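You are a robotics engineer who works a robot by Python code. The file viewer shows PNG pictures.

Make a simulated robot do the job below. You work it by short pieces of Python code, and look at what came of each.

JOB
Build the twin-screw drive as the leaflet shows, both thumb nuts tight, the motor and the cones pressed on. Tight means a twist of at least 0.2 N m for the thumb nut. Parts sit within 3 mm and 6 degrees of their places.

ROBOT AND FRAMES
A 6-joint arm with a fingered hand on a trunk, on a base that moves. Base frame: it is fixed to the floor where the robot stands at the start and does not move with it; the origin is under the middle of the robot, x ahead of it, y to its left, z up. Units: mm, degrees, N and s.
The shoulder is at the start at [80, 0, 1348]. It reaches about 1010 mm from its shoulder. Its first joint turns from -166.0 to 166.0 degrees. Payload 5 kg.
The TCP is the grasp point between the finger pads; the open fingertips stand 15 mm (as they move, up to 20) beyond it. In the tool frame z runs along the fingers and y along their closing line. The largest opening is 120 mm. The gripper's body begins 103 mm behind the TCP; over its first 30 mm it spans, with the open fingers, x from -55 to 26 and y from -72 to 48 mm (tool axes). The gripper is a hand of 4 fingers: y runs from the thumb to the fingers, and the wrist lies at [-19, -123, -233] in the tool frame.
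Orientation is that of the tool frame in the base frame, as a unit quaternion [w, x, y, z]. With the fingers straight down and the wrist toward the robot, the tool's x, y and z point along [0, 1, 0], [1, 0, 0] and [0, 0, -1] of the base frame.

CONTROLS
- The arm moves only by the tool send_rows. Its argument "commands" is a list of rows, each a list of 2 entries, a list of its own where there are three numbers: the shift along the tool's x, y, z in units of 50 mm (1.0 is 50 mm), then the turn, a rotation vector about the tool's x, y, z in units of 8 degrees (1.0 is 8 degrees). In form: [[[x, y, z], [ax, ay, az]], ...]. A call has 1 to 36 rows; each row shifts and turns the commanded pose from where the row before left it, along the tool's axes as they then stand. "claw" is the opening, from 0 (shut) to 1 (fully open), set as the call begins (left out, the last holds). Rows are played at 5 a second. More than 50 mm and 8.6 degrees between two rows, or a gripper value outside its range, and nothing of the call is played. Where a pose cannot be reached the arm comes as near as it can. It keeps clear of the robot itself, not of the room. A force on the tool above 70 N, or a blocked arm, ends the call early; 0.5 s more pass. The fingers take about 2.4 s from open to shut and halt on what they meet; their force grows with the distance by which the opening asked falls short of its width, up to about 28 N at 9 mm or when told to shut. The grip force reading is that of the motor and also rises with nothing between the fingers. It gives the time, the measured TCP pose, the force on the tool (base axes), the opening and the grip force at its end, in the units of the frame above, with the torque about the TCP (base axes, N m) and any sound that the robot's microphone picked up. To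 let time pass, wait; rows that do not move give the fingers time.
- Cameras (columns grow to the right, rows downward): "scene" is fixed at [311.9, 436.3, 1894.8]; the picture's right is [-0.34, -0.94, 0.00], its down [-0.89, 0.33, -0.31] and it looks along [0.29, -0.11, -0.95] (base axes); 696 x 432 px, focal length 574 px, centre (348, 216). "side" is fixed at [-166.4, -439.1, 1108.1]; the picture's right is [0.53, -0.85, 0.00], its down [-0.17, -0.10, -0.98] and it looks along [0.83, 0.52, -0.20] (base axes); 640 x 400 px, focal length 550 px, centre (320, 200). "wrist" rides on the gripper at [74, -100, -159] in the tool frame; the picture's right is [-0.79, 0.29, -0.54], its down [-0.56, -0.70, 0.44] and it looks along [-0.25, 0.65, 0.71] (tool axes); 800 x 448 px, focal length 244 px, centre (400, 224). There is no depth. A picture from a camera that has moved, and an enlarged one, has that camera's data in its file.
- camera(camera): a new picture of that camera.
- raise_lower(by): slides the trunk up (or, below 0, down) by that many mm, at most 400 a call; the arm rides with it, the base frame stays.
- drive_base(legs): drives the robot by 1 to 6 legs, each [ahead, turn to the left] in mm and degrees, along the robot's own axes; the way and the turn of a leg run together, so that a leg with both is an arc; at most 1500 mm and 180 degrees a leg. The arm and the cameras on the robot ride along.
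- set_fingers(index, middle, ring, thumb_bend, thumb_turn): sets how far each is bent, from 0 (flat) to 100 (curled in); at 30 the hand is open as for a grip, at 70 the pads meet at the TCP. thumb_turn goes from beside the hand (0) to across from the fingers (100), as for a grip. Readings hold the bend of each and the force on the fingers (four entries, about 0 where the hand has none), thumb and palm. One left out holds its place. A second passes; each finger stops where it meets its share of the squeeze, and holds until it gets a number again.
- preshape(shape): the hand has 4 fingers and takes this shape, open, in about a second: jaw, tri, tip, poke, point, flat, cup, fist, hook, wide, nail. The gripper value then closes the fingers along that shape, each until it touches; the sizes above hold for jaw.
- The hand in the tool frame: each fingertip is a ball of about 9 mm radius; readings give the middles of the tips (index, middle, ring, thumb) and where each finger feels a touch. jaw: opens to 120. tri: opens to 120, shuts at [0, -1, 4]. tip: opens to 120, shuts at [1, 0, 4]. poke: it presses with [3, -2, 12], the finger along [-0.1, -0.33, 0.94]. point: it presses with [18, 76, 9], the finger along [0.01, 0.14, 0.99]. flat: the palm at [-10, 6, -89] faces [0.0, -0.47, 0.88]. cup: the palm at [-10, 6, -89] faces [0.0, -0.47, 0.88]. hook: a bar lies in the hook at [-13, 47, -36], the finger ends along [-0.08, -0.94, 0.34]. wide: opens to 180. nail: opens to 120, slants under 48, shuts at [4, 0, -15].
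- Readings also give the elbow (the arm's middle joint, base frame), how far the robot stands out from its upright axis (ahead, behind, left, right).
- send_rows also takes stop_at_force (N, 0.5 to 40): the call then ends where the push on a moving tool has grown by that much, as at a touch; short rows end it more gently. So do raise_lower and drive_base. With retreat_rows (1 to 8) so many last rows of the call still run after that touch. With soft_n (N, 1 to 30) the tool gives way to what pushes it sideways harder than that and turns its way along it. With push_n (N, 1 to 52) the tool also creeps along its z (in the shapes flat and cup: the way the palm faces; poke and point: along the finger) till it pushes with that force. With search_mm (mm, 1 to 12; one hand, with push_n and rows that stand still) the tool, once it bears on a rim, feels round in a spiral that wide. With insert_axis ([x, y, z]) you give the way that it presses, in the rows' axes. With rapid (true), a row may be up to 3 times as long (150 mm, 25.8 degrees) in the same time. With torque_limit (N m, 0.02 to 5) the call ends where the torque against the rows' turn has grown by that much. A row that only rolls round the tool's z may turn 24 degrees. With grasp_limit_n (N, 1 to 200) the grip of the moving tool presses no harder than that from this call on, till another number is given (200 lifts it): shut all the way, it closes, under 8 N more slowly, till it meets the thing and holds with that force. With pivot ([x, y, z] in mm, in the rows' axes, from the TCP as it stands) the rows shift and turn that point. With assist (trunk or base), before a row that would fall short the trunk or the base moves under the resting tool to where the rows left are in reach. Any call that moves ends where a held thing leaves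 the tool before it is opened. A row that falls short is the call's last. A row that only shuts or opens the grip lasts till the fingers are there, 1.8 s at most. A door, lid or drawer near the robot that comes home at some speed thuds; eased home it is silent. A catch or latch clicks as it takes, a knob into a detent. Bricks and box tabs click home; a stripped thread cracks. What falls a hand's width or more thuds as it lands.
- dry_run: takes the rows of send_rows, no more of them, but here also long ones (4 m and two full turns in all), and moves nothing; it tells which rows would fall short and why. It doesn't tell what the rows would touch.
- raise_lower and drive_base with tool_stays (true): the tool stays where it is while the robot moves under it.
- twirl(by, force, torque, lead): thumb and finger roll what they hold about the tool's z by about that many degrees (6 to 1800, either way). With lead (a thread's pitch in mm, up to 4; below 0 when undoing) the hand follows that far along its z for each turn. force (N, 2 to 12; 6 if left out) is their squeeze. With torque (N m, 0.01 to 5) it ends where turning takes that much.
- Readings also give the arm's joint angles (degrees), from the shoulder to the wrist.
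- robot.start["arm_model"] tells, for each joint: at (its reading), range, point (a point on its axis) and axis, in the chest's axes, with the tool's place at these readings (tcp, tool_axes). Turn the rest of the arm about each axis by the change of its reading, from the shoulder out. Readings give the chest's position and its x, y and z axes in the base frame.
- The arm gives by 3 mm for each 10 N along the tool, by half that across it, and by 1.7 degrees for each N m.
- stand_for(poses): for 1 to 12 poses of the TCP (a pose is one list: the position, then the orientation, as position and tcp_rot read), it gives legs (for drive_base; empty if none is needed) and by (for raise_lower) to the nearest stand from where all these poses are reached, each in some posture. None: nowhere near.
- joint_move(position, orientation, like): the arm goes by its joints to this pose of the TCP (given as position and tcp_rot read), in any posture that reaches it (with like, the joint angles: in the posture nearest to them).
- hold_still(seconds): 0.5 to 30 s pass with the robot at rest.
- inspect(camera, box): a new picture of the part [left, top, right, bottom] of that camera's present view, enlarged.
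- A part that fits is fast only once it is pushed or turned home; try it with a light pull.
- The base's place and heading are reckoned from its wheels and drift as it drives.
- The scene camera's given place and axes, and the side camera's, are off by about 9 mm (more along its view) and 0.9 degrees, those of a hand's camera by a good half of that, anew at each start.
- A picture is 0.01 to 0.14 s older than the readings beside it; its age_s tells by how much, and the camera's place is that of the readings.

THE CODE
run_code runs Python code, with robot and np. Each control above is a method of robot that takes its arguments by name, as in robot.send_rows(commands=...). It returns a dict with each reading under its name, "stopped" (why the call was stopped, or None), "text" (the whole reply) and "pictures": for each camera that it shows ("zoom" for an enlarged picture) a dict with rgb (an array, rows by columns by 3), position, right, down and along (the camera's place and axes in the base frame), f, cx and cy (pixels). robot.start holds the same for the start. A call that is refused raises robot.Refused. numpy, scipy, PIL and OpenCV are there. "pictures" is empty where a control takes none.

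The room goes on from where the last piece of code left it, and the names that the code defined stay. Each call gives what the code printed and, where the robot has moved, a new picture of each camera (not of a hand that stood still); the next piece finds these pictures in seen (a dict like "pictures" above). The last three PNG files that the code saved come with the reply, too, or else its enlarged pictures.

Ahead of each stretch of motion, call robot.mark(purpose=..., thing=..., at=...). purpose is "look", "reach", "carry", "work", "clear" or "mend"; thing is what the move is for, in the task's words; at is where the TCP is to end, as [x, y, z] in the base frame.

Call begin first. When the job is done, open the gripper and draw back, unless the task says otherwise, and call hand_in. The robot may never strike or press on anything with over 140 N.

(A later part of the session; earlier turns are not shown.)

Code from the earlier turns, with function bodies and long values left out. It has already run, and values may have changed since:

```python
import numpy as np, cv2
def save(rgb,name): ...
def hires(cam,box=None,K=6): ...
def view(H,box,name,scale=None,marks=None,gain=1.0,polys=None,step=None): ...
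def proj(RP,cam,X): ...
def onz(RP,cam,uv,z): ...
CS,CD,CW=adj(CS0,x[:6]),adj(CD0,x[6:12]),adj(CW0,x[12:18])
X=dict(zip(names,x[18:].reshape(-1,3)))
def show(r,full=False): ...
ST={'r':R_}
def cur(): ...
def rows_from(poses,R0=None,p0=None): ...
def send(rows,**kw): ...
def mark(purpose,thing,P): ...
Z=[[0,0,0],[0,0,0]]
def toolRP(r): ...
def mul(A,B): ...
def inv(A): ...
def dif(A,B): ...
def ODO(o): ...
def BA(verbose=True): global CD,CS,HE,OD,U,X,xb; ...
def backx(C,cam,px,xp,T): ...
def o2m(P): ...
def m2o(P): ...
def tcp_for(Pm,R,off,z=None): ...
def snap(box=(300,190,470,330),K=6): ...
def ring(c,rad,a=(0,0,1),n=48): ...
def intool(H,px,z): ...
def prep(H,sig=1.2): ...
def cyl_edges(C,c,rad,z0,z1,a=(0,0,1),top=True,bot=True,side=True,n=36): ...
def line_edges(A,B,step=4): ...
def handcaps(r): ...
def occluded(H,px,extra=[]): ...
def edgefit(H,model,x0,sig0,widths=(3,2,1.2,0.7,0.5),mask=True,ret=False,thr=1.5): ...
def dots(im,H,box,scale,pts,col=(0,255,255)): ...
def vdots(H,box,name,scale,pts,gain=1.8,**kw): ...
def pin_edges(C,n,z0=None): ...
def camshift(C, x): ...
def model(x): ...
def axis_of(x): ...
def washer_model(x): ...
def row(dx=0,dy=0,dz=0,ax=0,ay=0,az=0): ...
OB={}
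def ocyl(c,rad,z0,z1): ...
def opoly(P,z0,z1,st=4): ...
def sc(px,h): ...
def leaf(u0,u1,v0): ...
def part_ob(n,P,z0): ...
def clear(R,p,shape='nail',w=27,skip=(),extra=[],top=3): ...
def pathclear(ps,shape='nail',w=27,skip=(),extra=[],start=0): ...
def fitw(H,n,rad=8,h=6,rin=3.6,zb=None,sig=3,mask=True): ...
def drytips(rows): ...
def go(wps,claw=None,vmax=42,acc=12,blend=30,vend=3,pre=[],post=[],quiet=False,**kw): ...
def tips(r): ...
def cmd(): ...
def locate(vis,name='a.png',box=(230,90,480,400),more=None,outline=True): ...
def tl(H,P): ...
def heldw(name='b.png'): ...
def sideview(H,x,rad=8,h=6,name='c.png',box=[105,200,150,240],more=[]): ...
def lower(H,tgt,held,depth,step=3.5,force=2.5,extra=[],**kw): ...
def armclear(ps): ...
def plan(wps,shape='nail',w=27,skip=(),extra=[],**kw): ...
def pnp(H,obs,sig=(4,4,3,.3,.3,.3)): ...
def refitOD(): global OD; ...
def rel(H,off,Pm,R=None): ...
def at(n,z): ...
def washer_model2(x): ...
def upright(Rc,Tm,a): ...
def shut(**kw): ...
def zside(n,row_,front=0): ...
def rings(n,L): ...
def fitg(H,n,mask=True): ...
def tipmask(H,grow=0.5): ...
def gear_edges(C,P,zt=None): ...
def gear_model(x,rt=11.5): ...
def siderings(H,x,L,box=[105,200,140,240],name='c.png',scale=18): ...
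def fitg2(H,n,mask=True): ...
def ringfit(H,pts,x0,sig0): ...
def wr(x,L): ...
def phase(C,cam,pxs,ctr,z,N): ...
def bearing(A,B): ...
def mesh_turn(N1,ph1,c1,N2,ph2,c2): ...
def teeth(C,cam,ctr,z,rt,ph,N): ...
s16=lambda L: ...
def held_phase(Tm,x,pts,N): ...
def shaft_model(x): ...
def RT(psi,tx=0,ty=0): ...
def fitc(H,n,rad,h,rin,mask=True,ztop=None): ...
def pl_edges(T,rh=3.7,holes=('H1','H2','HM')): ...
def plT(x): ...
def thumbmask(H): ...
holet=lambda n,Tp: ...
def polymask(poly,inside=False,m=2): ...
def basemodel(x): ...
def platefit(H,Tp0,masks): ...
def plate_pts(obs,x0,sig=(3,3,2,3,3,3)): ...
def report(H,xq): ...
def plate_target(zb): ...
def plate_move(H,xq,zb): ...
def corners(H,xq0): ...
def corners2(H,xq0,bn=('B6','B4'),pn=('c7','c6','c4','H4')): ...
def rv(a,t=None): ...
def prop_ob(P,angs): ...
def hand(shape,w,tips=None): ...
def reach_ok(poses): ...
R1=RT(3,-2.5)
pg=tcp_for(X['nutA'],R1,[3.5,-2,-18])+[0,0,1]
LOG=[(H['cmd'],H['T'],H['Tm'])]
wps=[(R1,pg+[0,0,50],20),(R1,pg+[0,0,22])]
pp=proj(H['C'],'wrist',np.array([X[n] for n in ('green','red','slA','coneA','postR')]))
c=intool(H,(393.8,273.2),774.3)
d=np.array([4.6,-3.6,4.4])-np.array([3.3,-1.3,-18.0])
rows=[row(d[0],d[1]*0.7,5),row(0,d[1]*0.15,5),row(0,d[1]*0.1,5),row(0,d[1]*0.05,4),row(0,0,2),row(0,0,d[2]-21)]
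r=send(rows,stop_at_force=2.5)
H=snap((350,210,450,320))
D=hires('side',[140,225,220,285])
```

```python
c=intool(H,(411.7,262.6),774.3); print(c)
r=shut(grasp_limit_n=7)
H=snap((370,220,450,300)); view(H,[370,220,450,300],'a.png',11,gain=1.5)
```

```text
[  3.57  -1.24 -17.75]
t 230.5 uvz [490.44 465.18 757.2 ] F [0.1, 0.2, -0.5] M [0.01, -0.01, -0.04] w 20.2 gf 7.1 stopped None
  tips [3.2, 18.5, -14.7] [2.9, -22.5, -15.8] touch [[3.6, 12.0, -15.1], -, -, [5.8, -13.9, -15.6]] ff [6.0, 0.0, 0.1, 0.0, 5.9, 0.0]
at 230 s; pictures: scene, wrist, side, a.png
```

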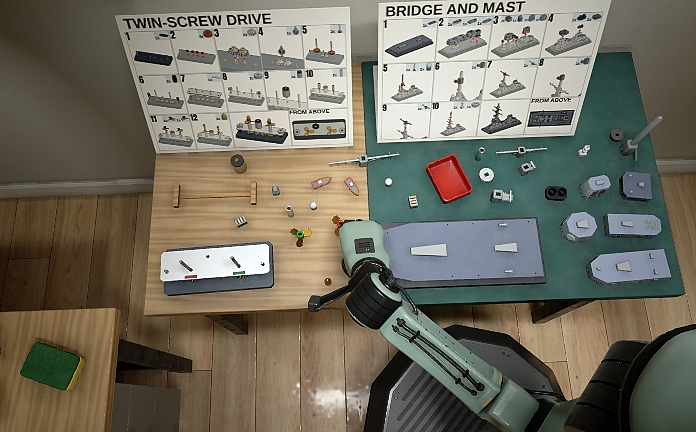

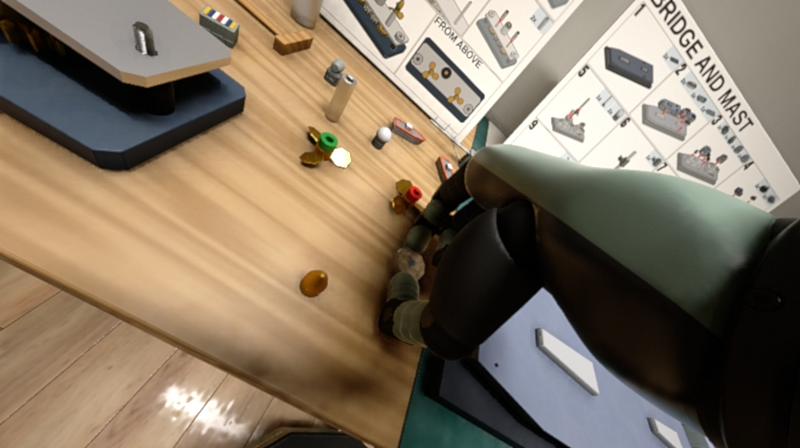

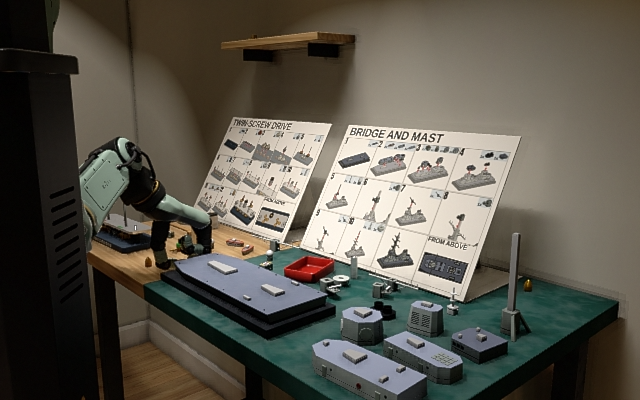

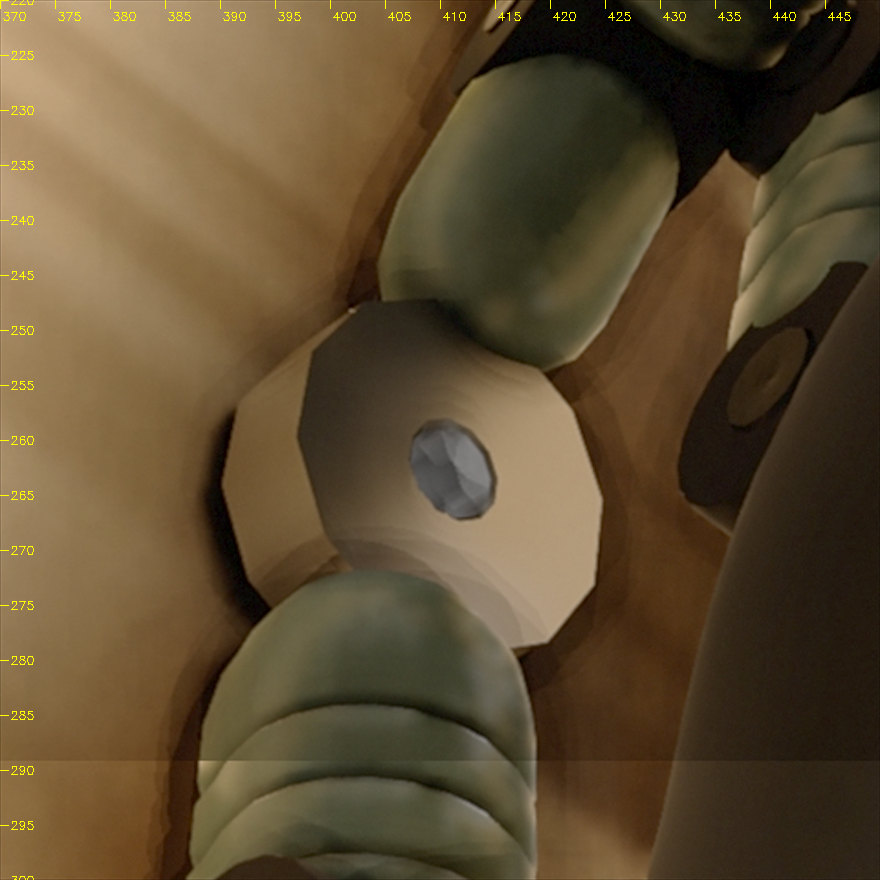

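```python
del OB['nutA']
R0,p0=cmd(); R1=RT(10,-2.5)
pa=tcp_for(X['postR']+[0,0,7],R1,[4,-2.3,-4.2])+[0,0,0.5]
wps=[(R0,p0+[0,0,88],45),(R1,pa+[0,0,22],22),(R1,pa)]
ps=plan(wps,'nail',24,extra=[((4,-2,-14),(4,-2,-13),13)],acc=9)
mark('carry','thumb nut',pa-[0,0,10])
r=go(wps,acc=9,post=[Z]); tips(r)
H=snap((190,100,450,350),K=6)
def patches(H,names,name='a.png',half=15,sc=11,gain=1.5,C=None,extra=[]):
    pp=list(proj(H['C'] if C is None else C,'wrist',np.array([X[n] for n in names])))+[np.array(e,float) for e in extra]
    ims=[view(H,[int(c[0])-half,int(c[1])-half,int(c[0])+half,int(c[1])+half],None,sc,gain=gain,marks=[c]) for c in pp]
    for im_,n in zip(ims,names): cv2.putText(im_,n,(50,im_.shape[0]-8),0,0.6,(255,255,255),1)
    while len(ims)%4: ims.append(ims[0]*0)
    save(np.vstack([np.hstack(ims[i:i+4]) for i in range(0,len(ims),4)]),name)
patches(H,['B3','B4','pH3','TM','postL','T1','T4','postR'])
view(H,[370,230,440,310],'b.png',11,gain=1.5)
D=hires('side',[115,200,160,245]); view(D,[115,200,160,245],'c.png',18,gain=1.8)
```

```text
plan 12 {'margin': np.float64(20.4), 'elbow_z': 940, 'err': np.float64(0.0), 'q': array([-19.,   6., 107., -32., -89.,  50.])} 
  [(3.3, 'postR', 19, [663.0, 445.0, 821.0]), (13.3, 'deck', 11, [491.0, 465.0, 765.0]), (14.0, 'plate2', 19, [663.0, 445.0, 821.0]), (17.5, 'red', 4, [491.0, 465.0, 765.0])] 
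  arm (176.3, 'shB', [663.0, 445.0, 821.0])
t 233.2 uvz [663.57 444.81 819.6 ] F [-0.6, 0.3, 0.3] M [-0.01, 0.01, 0.0] w 19.2 gf 7.2 stopped None
  rows 13 err [-0.59  0.39 -1.01] [-0.01 -0.1  -0.08] {'margin': np.float64(20.4), 'elbow_z': 940, 'err': np.float64(0.0), 'q': array([-19.,   6., 107., -32., -89.,  50.])}
  tips [5.0, 17.8, -14.0] [3.9, -22.2, -15.8] touch [[4.1, 12.3, -15.1], -, -, [3.5, -13.6, -15.8]] ff [6.5, 0.0, 0.0, 0.0, 6.5, 0.0]
at 233 s; pictures: scene, wrist, side, a.png, b.png, c.png
```

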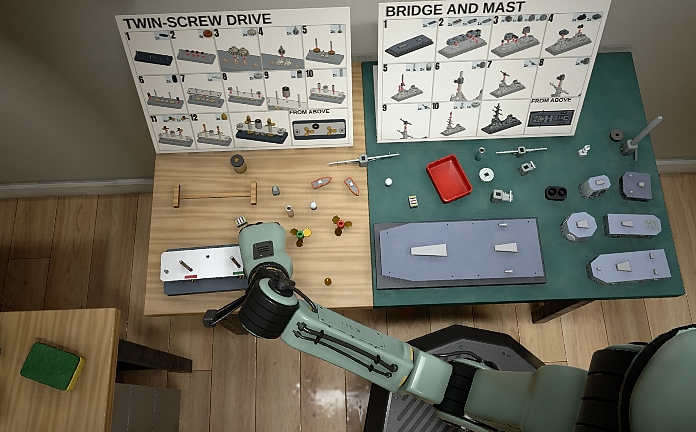

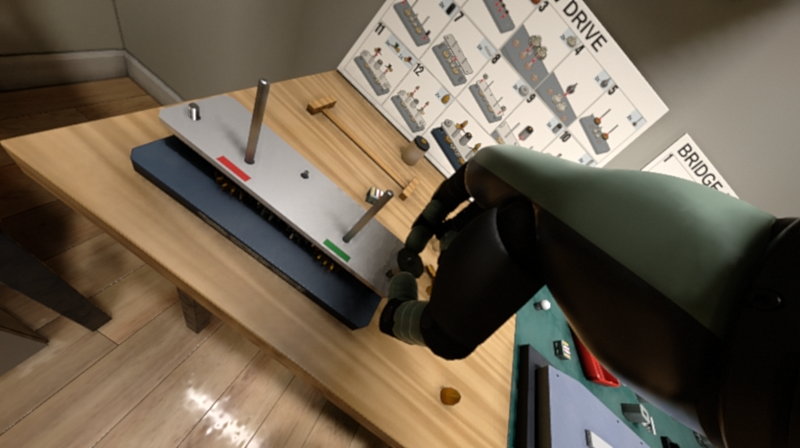

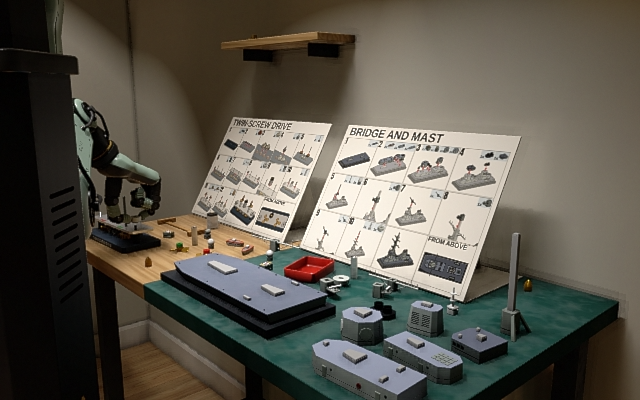

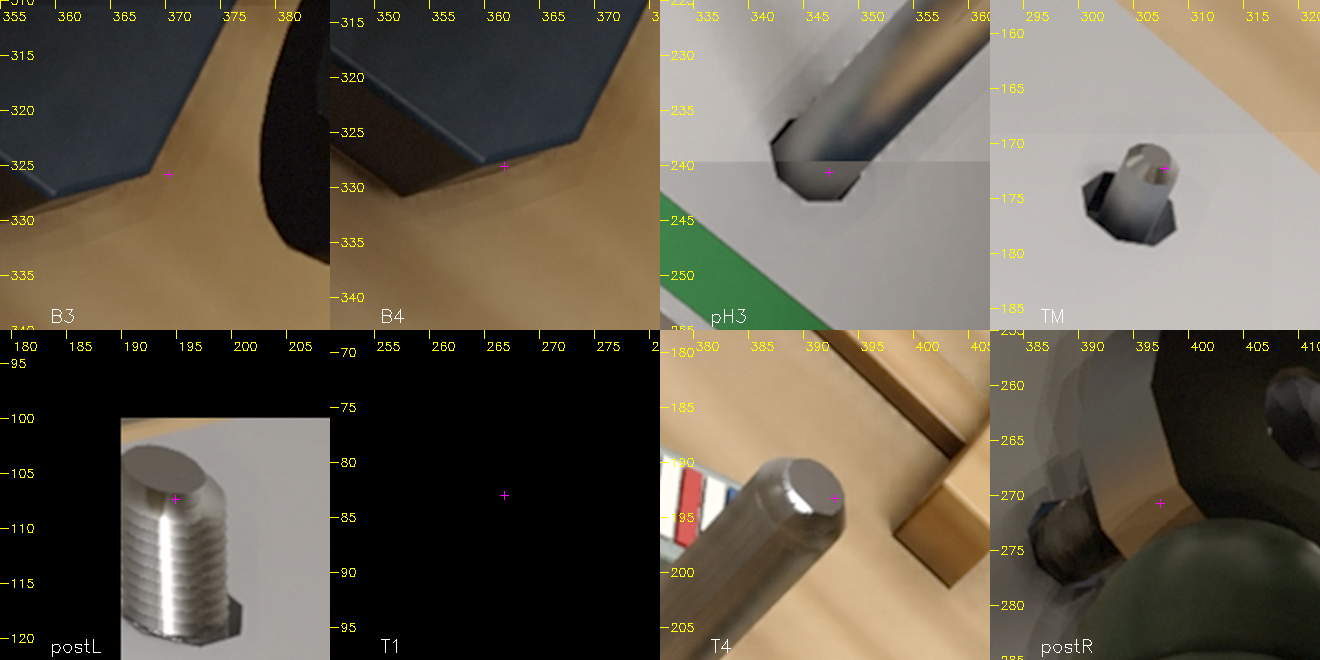

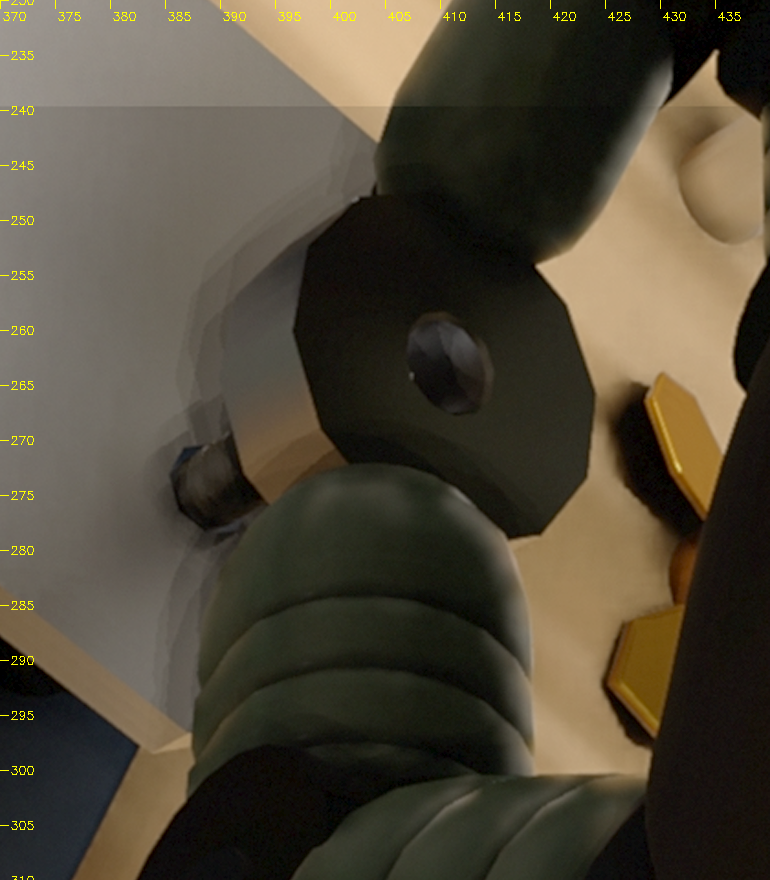

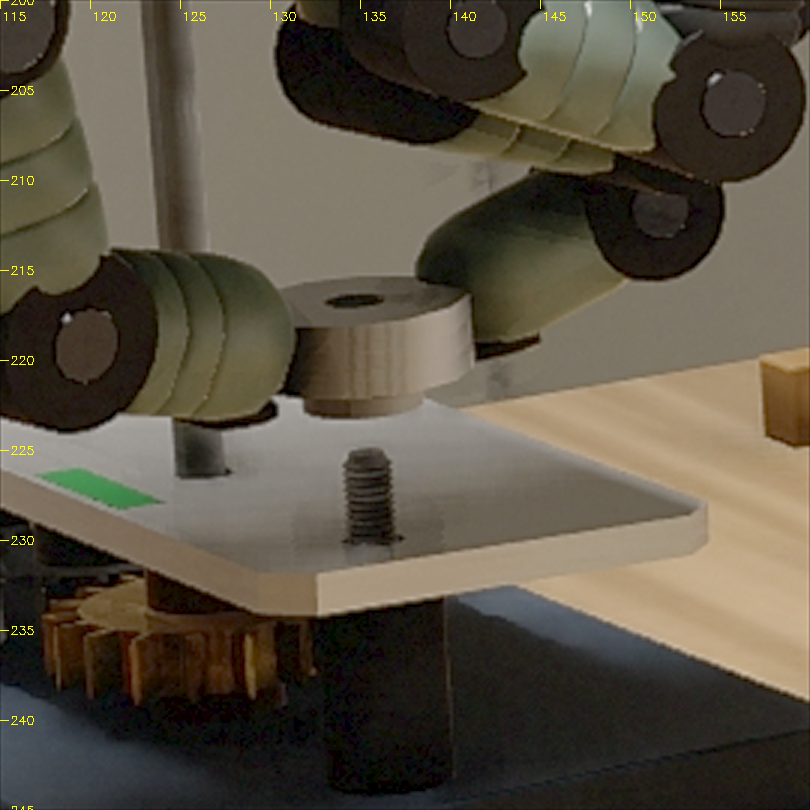

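```python
H=pnp(H,{'B3':(368.4,325.7),'B4':(360.0,327.9),'TM':(306.5,171.3),'postL':(193.9,104.8),'T4':(391.1,192.2)}); H['cmd']=cmd(); LOG.append((H['cmd'],H['T'],H['Tm']))
print('true-cmd',dif(mul(OD,H['cmd']),H['Tm']),'lag',cur()[1]-H['cmd'][1])
xc=ringfit(H,[('wrist',0,12,[(410.7,263.0)],0.2),('wrist',13,12,[(396.7,259.8),(397.9,252.3),(402.4,247.9),(424.1,265.8),(423.4,273.4),(419.2,278.6),(421.5,257.7),(398.9,268.3)],0.2),('side',0,12,[(134.7,216.7)],0.12),('side',7.5,0,[(131.8,222.7),(138.7,222.5),(135.3,223.2)],0.2)],[4,-2,-5,0,2.5],np.array([3,3,3,5,5]))
print(tl(H,X['postR']),axis_of(xc),H['Tm'][0].T@[0,0,1])
siderings(H,xc,[(7.5,0),(13,3),(13,12),(3.5,12)],[120,208,150,235],scale=26);
```

```text
pnp [ 0.43 -1.46 -0.15 -0.14  0.03  0.38] [-0.1 -0.  -0.2  0.   0.3 -0.3 -0.2  0.3  0.2 -0.1]
true-cmd [-0.13 -0.43  1.13 -0.11 -0.01 -0.29] lag [-0.43  1.22 -0.85]
  x [ 4.07 -2.1  -5.11 -1.12  2.76] sd [0.24 0.31 0.25 0.87 1.13] res [ 0.6 -0.  -0.7  0.4  0.1  0.1  0.3 -0.   0.4 -0.2  2.3  0.2  0.6  1.4  1.3]
[ 4.99 -2.12  2.01] [-0.02  0.05 -1.  ] [-0.    0.05 -1.  ]
at 233 s; pictures: scene, wrist, side, c.png
```

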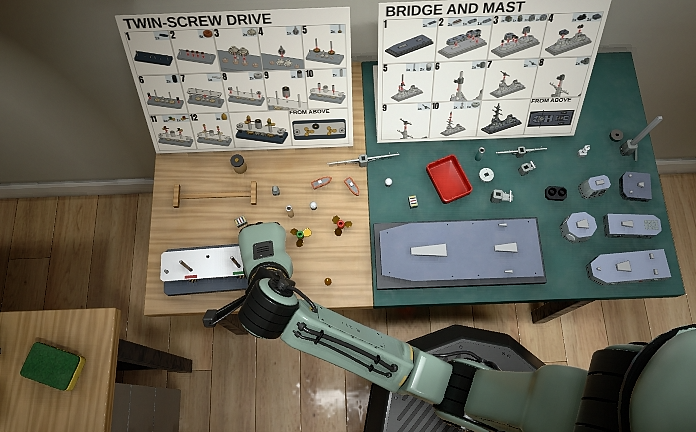

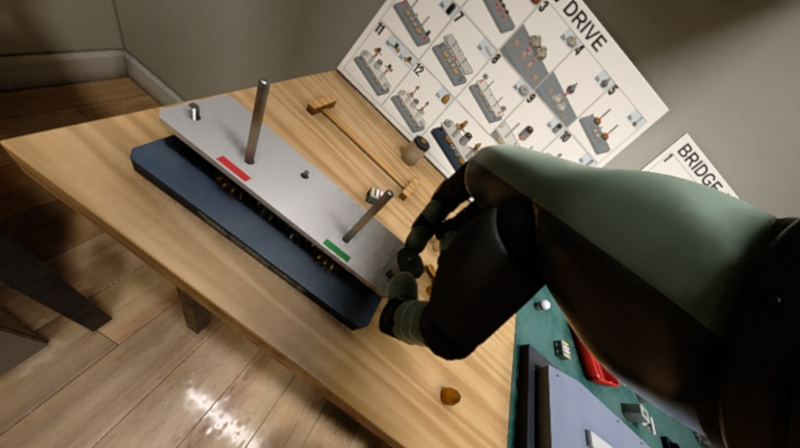

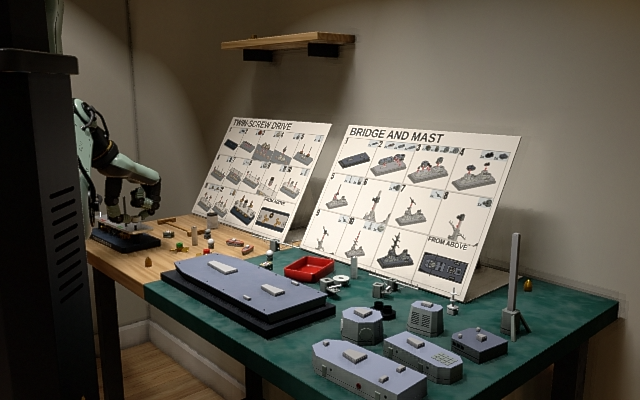

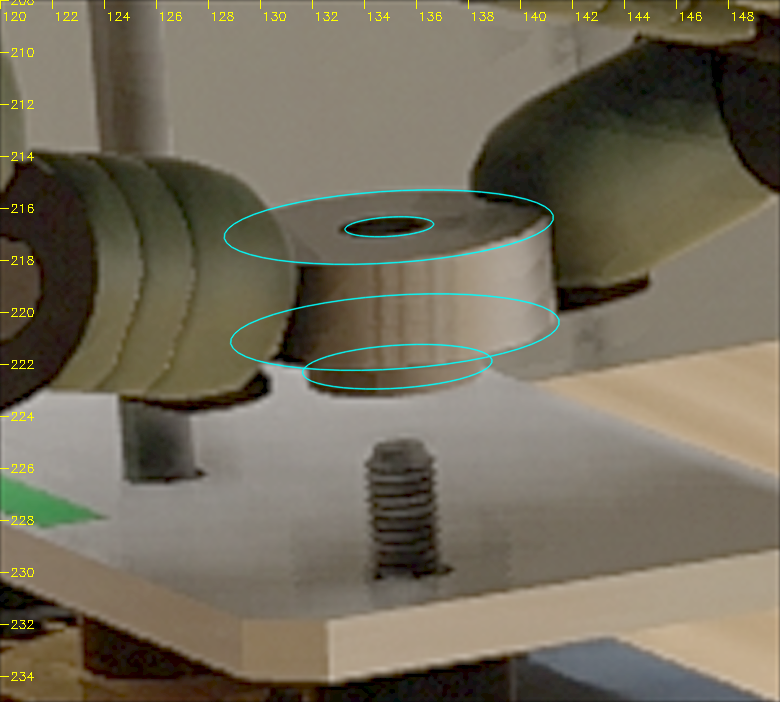

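```python
zA=H['Tm'][1][2]; pA=cur()[1]
r=lower(H,X['postR'],[4.2,-2.1,-4.7],depth=6,step=1.3,force=2)
D=hires('side',[120,208,150,235]); view(D,[120,208,150,235],'c.png',26,gain=1.8)
H2=snap((370,230,440,310)); view(H2,[370,230,440,310],'b.png',11,gain=1.8)
```

```text
lateral [0.78 0.28 0.01] gap 6.7 rows 11
t 235.7 uvz [664.73 445.5  807.7 ] F [0.1, 0.1, -0.9] M [0.05, 0.01, -0.01] w 19.2 gf 6.2 stopped None
  tips [4.8, 18.3, -15.5] [3.9, -22.2, -15.8] touch [[4.0, 12.2, -14.9], -, -, [3.1, -13.8, -16.3]] ff [6.6, 0.0, 0.0, 0.0, 6.7, 0.1]
  went 11.9 of 12.7
at 236 s; pictures: scene, wrist, side, c.png, b.png
```

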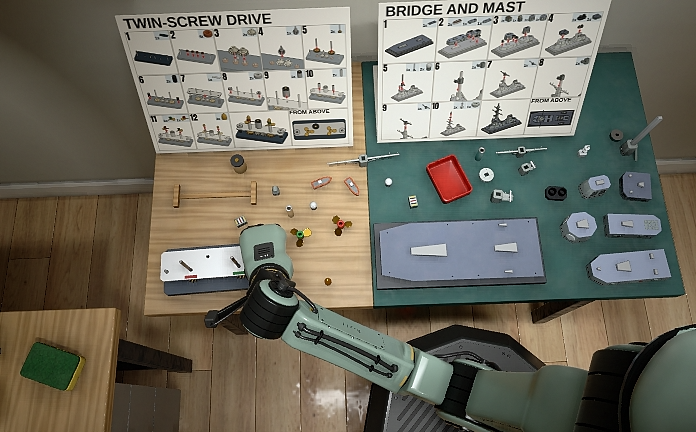

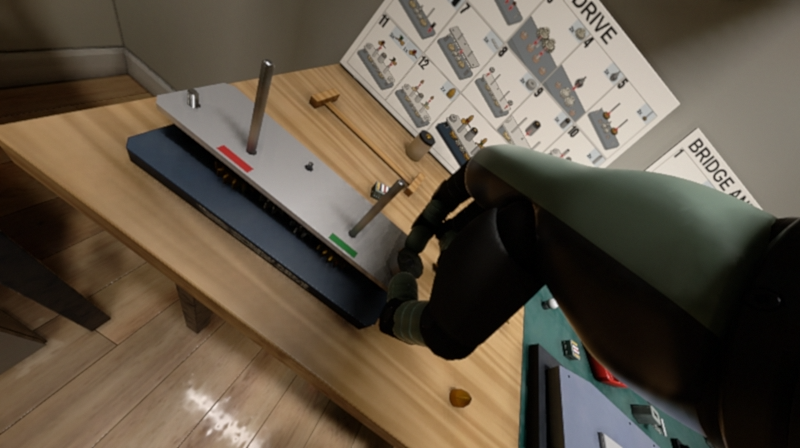

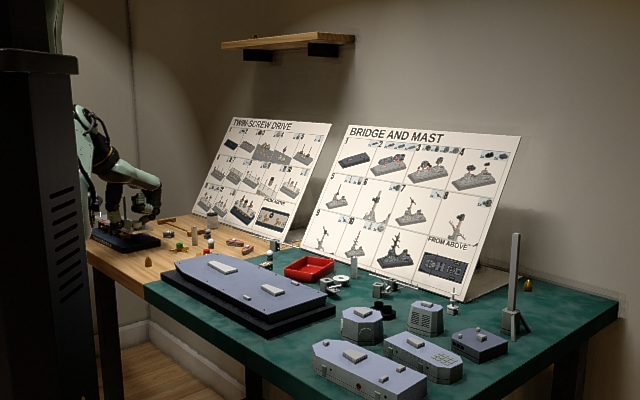

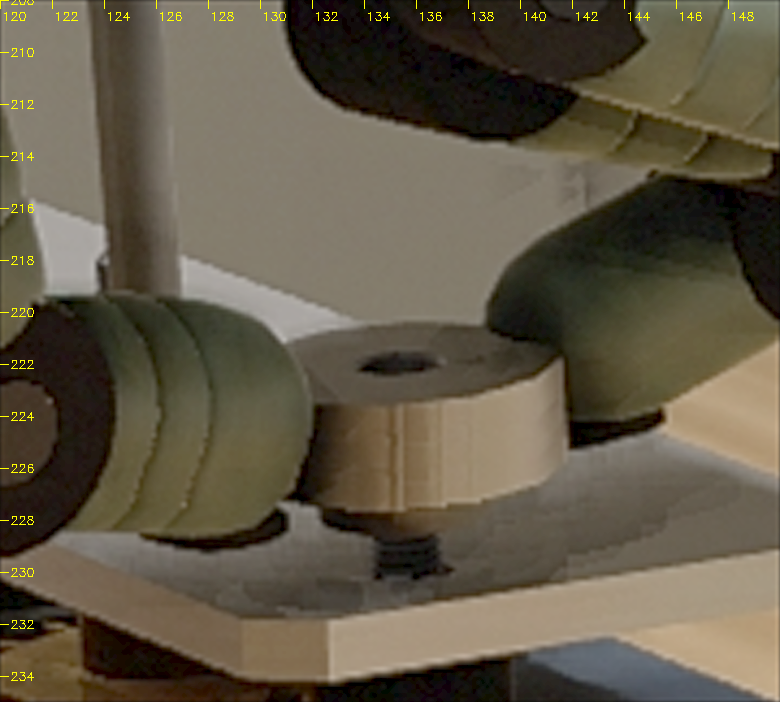

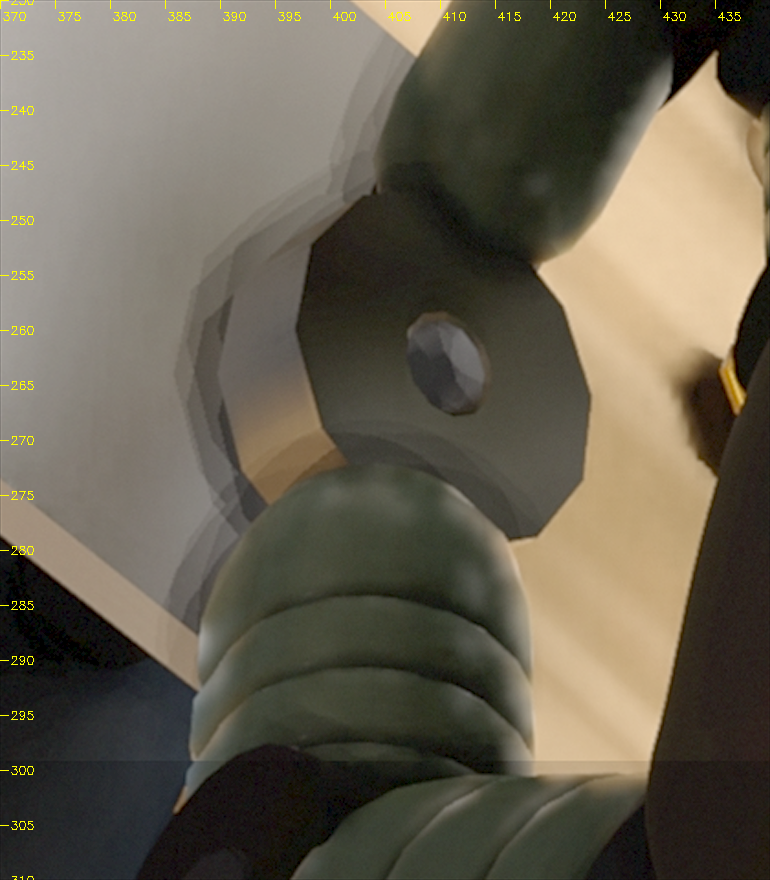

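```python
dn=H['Tm'][0].T@np.array([0,0,-1.])
r=send([row(*(dn*1.0))]*4,stop_at_force=2); show(r); tips(r)
D=hires('side',[120,208,150,235]); view(D,[120,208,150,235],'c.png',26,gain=1.8)
H2=snap((370,230,440,310)); view(H2,[370,230,440,310],'b.png',11,gain=1.8)
```

```text
t 237.1 uvz [662.85 445.87 806.  ] F [0.6, 0.4, 1.1] M [-0.01, -0.04, 0.01] w 19.1 gf 7.4 stopped stopped in row 4: the force on the tool changed by as much as was asked; the commanded pose now lies on the row's line, as far along as the tool got
  tips [4.8, 18.3, -15.5] [3.9, -22.2, -15.8] touch [[3.1, 12.7, -15.4], -, -, [4.3, -14.6, -16.0]] ff [7.4, 0.0, 0.0, 0.0, 7.6, 0.1]
at 237 s; pictures: scene, wrist, side, c.png, b.png
```

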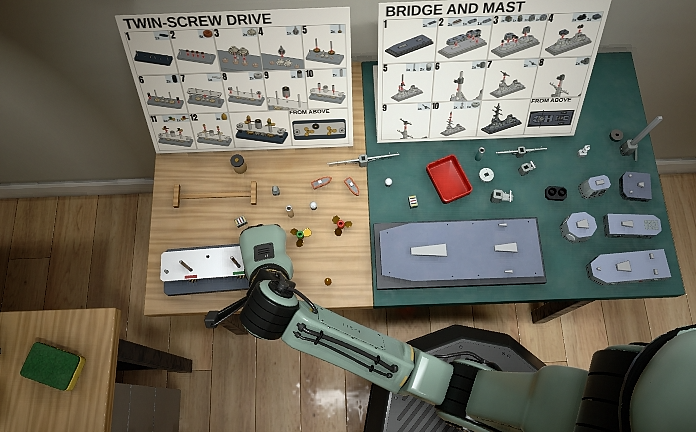

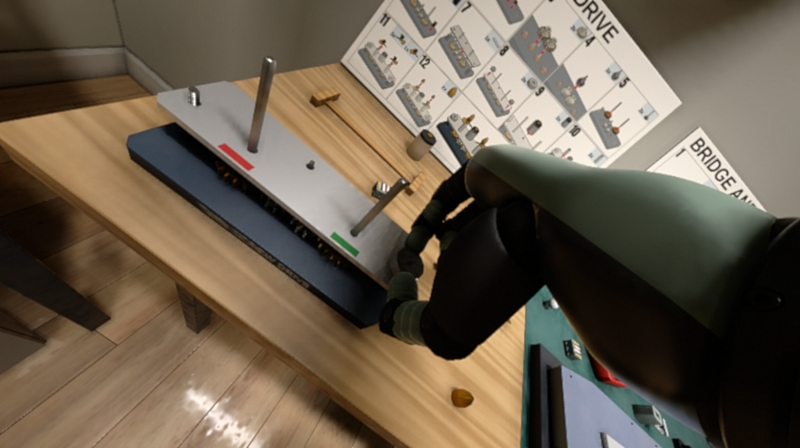

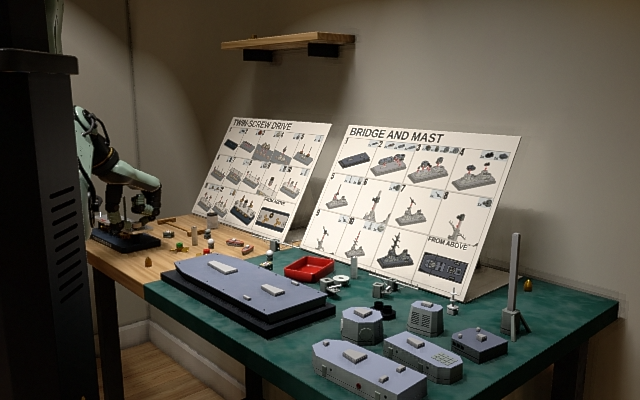

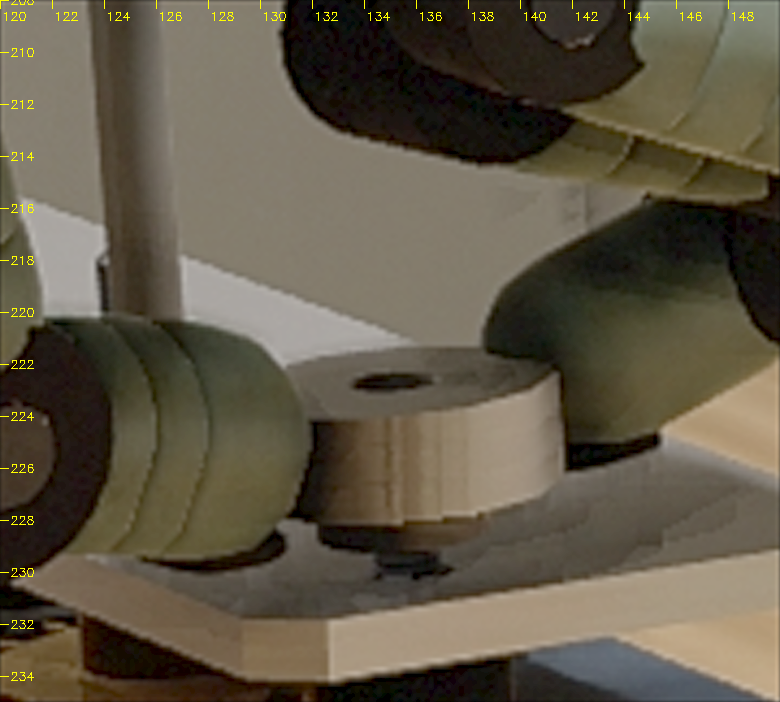

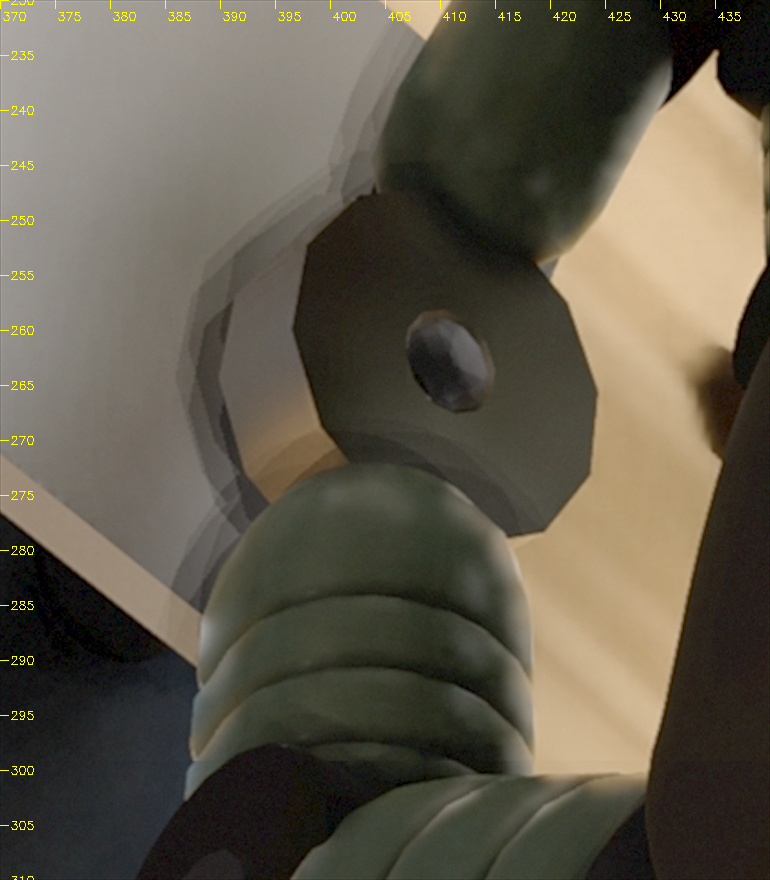

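```python
mark('work','thumb nut',cur()[1]-[0,0,3])
r=robot.twirl(by=360,force=6,torque=0.25,lead=0.8); ST['r']=r; print(r['text'])
D=hires('side',[120,208,150,235]); view(D,[120,208,150,235],'c.png',26,gain=1.8)
H2=snap((370,230,440,310)); view(H2,[370,230,440,310],'b.png',11,gain=1.8)
```

```text
time: 259.5
position: [623.9, 499.4, 804.8]
tcp_rot: [0.016, 0.752, 0.659, 0.016]
ft_force: [-0.6, 0.7, -0.3]
moment: [0.0, -0.02, 0.03]
grip_width: 25.7
finger_force: 0.1
shape: nail
bend: [72.0, 95.0, 97.0, 48.0, 100.0]
finger forces: [0.1, 0.0, 0.0, 0.1, 0.1, 0.1]
fingertips: [[11.4, 22.2, -13.3], [-12.5, -3.0, -59.8], [-33.4, -6.4, -68.7], [-3.9, -23.1, -16.1]]
joint angles: [-19.2, 5.9, 0.0, 105.0, -32.2, -87.0, 51.4]
elbow: [272.5, 246.2, 945.7]
trunk travel left (down, up): [-628.0, 212.0]
robot x, y, heading: [154.5, 149.2, 29.9]
stands out: [658.0, 296.0, 338.0, 338.0]
chest position: [150.6, 146.4, 1349.1]
chest axes: [[0.8665, 0.4992, 0.0], [-0.4992, 0.8665, -0.0001], [0.0, 0.0001, 1.0]]
fingers rolled: 359.0
strokes: 11
at 260 s; pictures: scene, wrist, side, c.png, b.png
```

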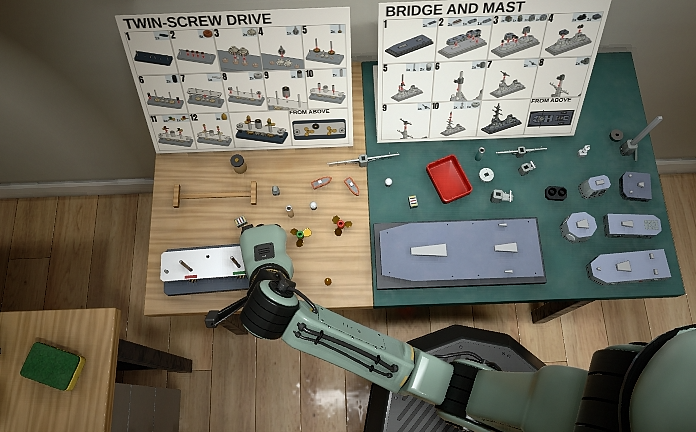

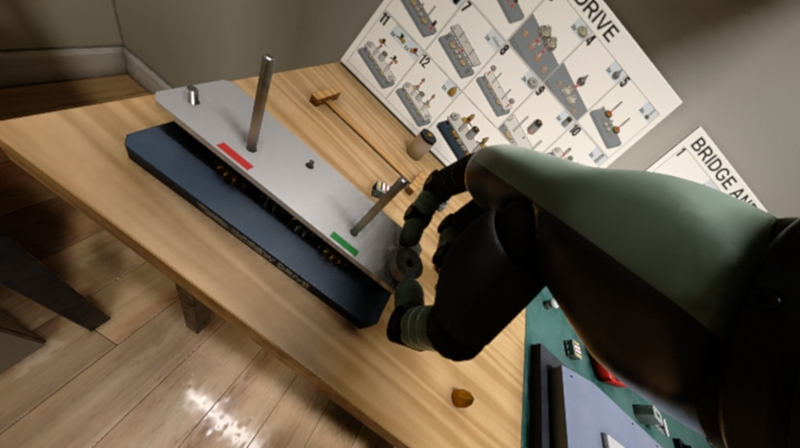

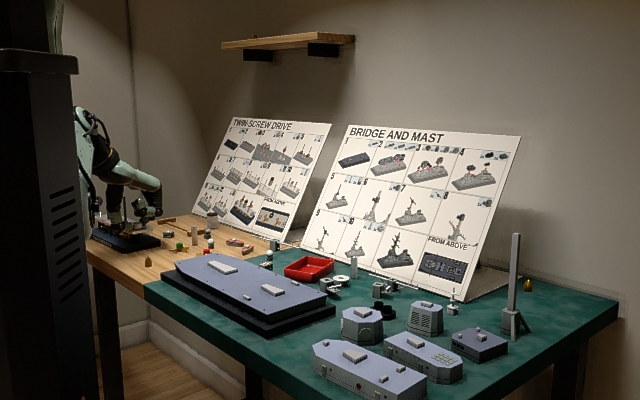

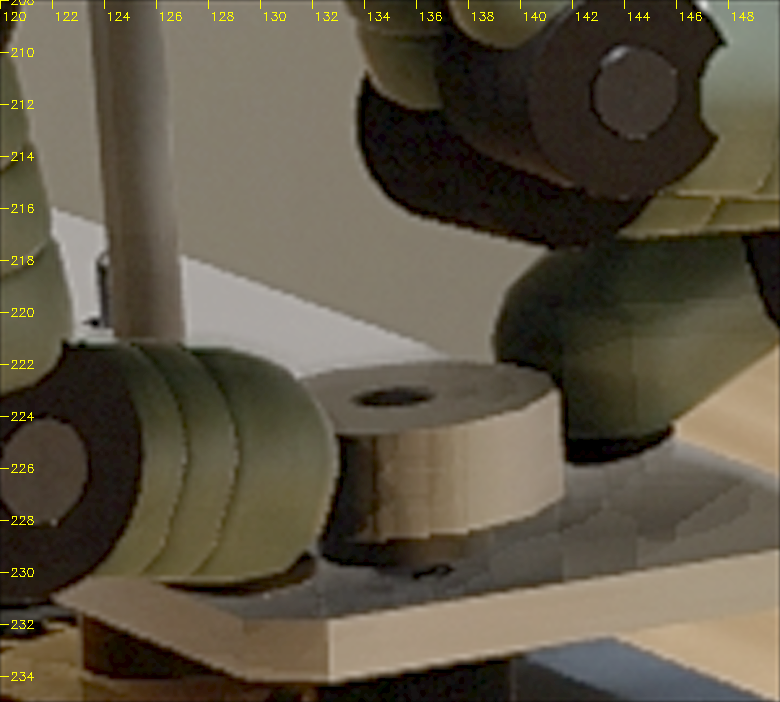

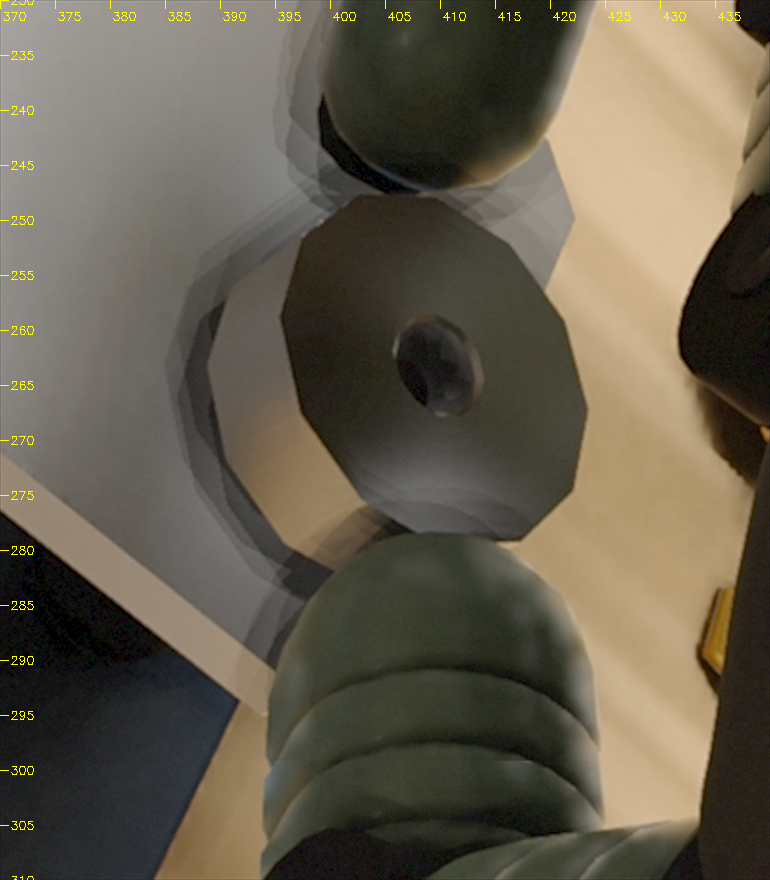

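```python
r=send([Z],grasp_limit_n=200); show(r); tips(r)
r=robot.twirl(by=900,force=6,torque=0.28,lead=0.5); ST['r']=r; print(r['text'])
D=hires('side',[110,205,165,255]); view(D,[110,205,165,255],'c.png',18,gain=1.8,marks=proj(CD,'side',np.array([X['B3'],X['B4'],X['B2'],X['pc3'],X['pc2'],at('postR',819)])))
H2=snap((370,230,440,310)); view(H2,[370,230,440,310],'b.png',11,gain=1.8)
```

```text
t 260.1 uvz [663.07 446.22 804.8 ] F [0.0, -0.6, -0.3] M [0.01, -0.05, -0.02] w 29.3 gf 0.1 stopped None
  tips [4.0, 24.6, -14.7] [3.1, -25.1, -15.7] touch None ff [0.1, 0.0, 0.0, 0.0, 0.0, 0.0]
time: 337.8
position: [621.2, 503.3, 810.0]
tcp_rot: [0.017, 0.63, 0.776, 0.013]
ft_force: [-0.1, 0.4, 0.5]
mean force: [0.28, 0.04, -0.24]
moment: [0.02, 0.03, 0.02]
grip_width: 28.2
finger_force: 0.2
shape: nail
bend: [71.0, 93.0, 95.0, 48.0, 100.0]
finger forces: [0.1, 0.0, 0.0, 0.0, 0.0, 0.0]
fingertips: [[4.0, 24.4, -15.4], [-10.4, -3.9, -55.5], [-33.0, -7.6, -65.7], [2.0, -23.7, -16.8]]
joint angles: [-14.9, 2.7, 0.0, 109.8, -21.1, -79.0, 30.6]
elbow: [262.9, 227.4, 941.5]
trunk travel left (down, up): [-628.0, 212.0]
robot x, y, heading: [154.5, 149.2, 29.9]
stands out: [658.0, 296.0, 338.0, 338.0]
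chest position: [150.6, 146.3, 1349.1]
chest axes: [[0.8665, 0.4992, 0.0], [-0.4992, 0.8665, 0.0], [0.0, 0.0, 1.0]]
fingers rolled: 900.0
strokes: 28
at 338 s; pictures: scene, wrist, side, c.png, b.png
```

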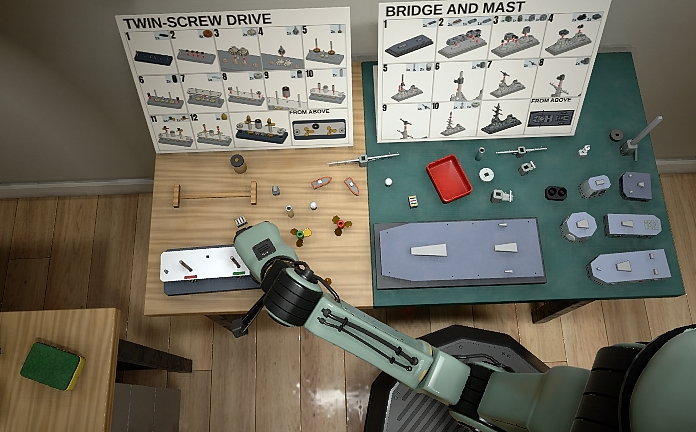

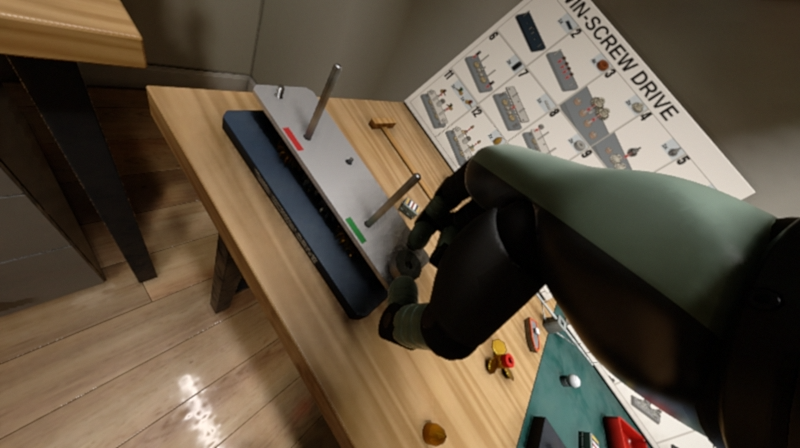

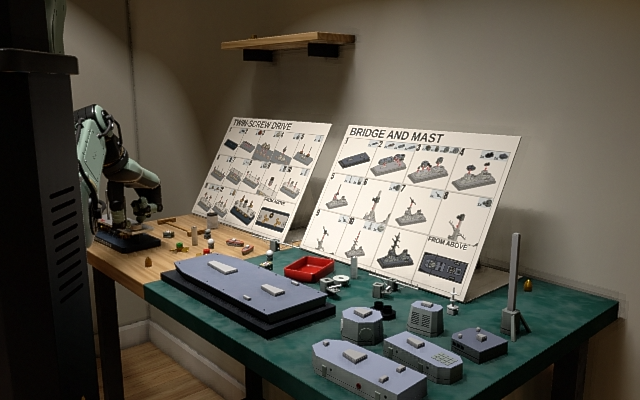

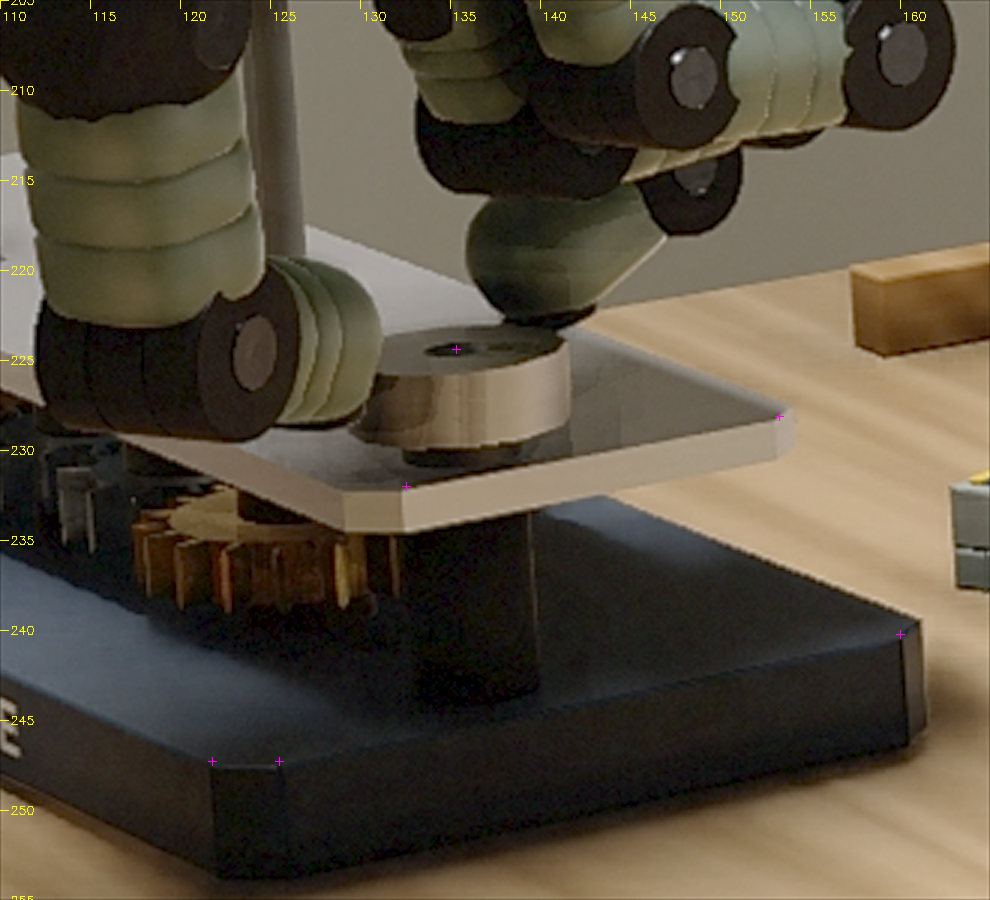

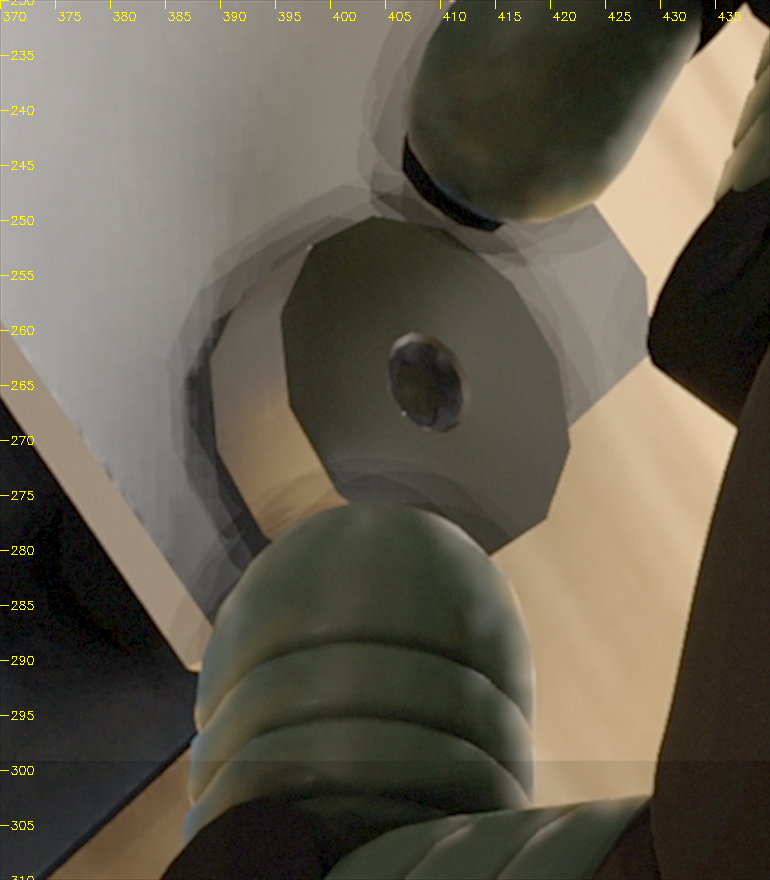

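```python
H=snap((210,55,450,330),K=6)
X['NR']=at('postR',819.0)
patches(H,['B3','B4','B5','TM','postL','T1','T4','NR'])
```

```text
at 338 s; pictures: a.png
```

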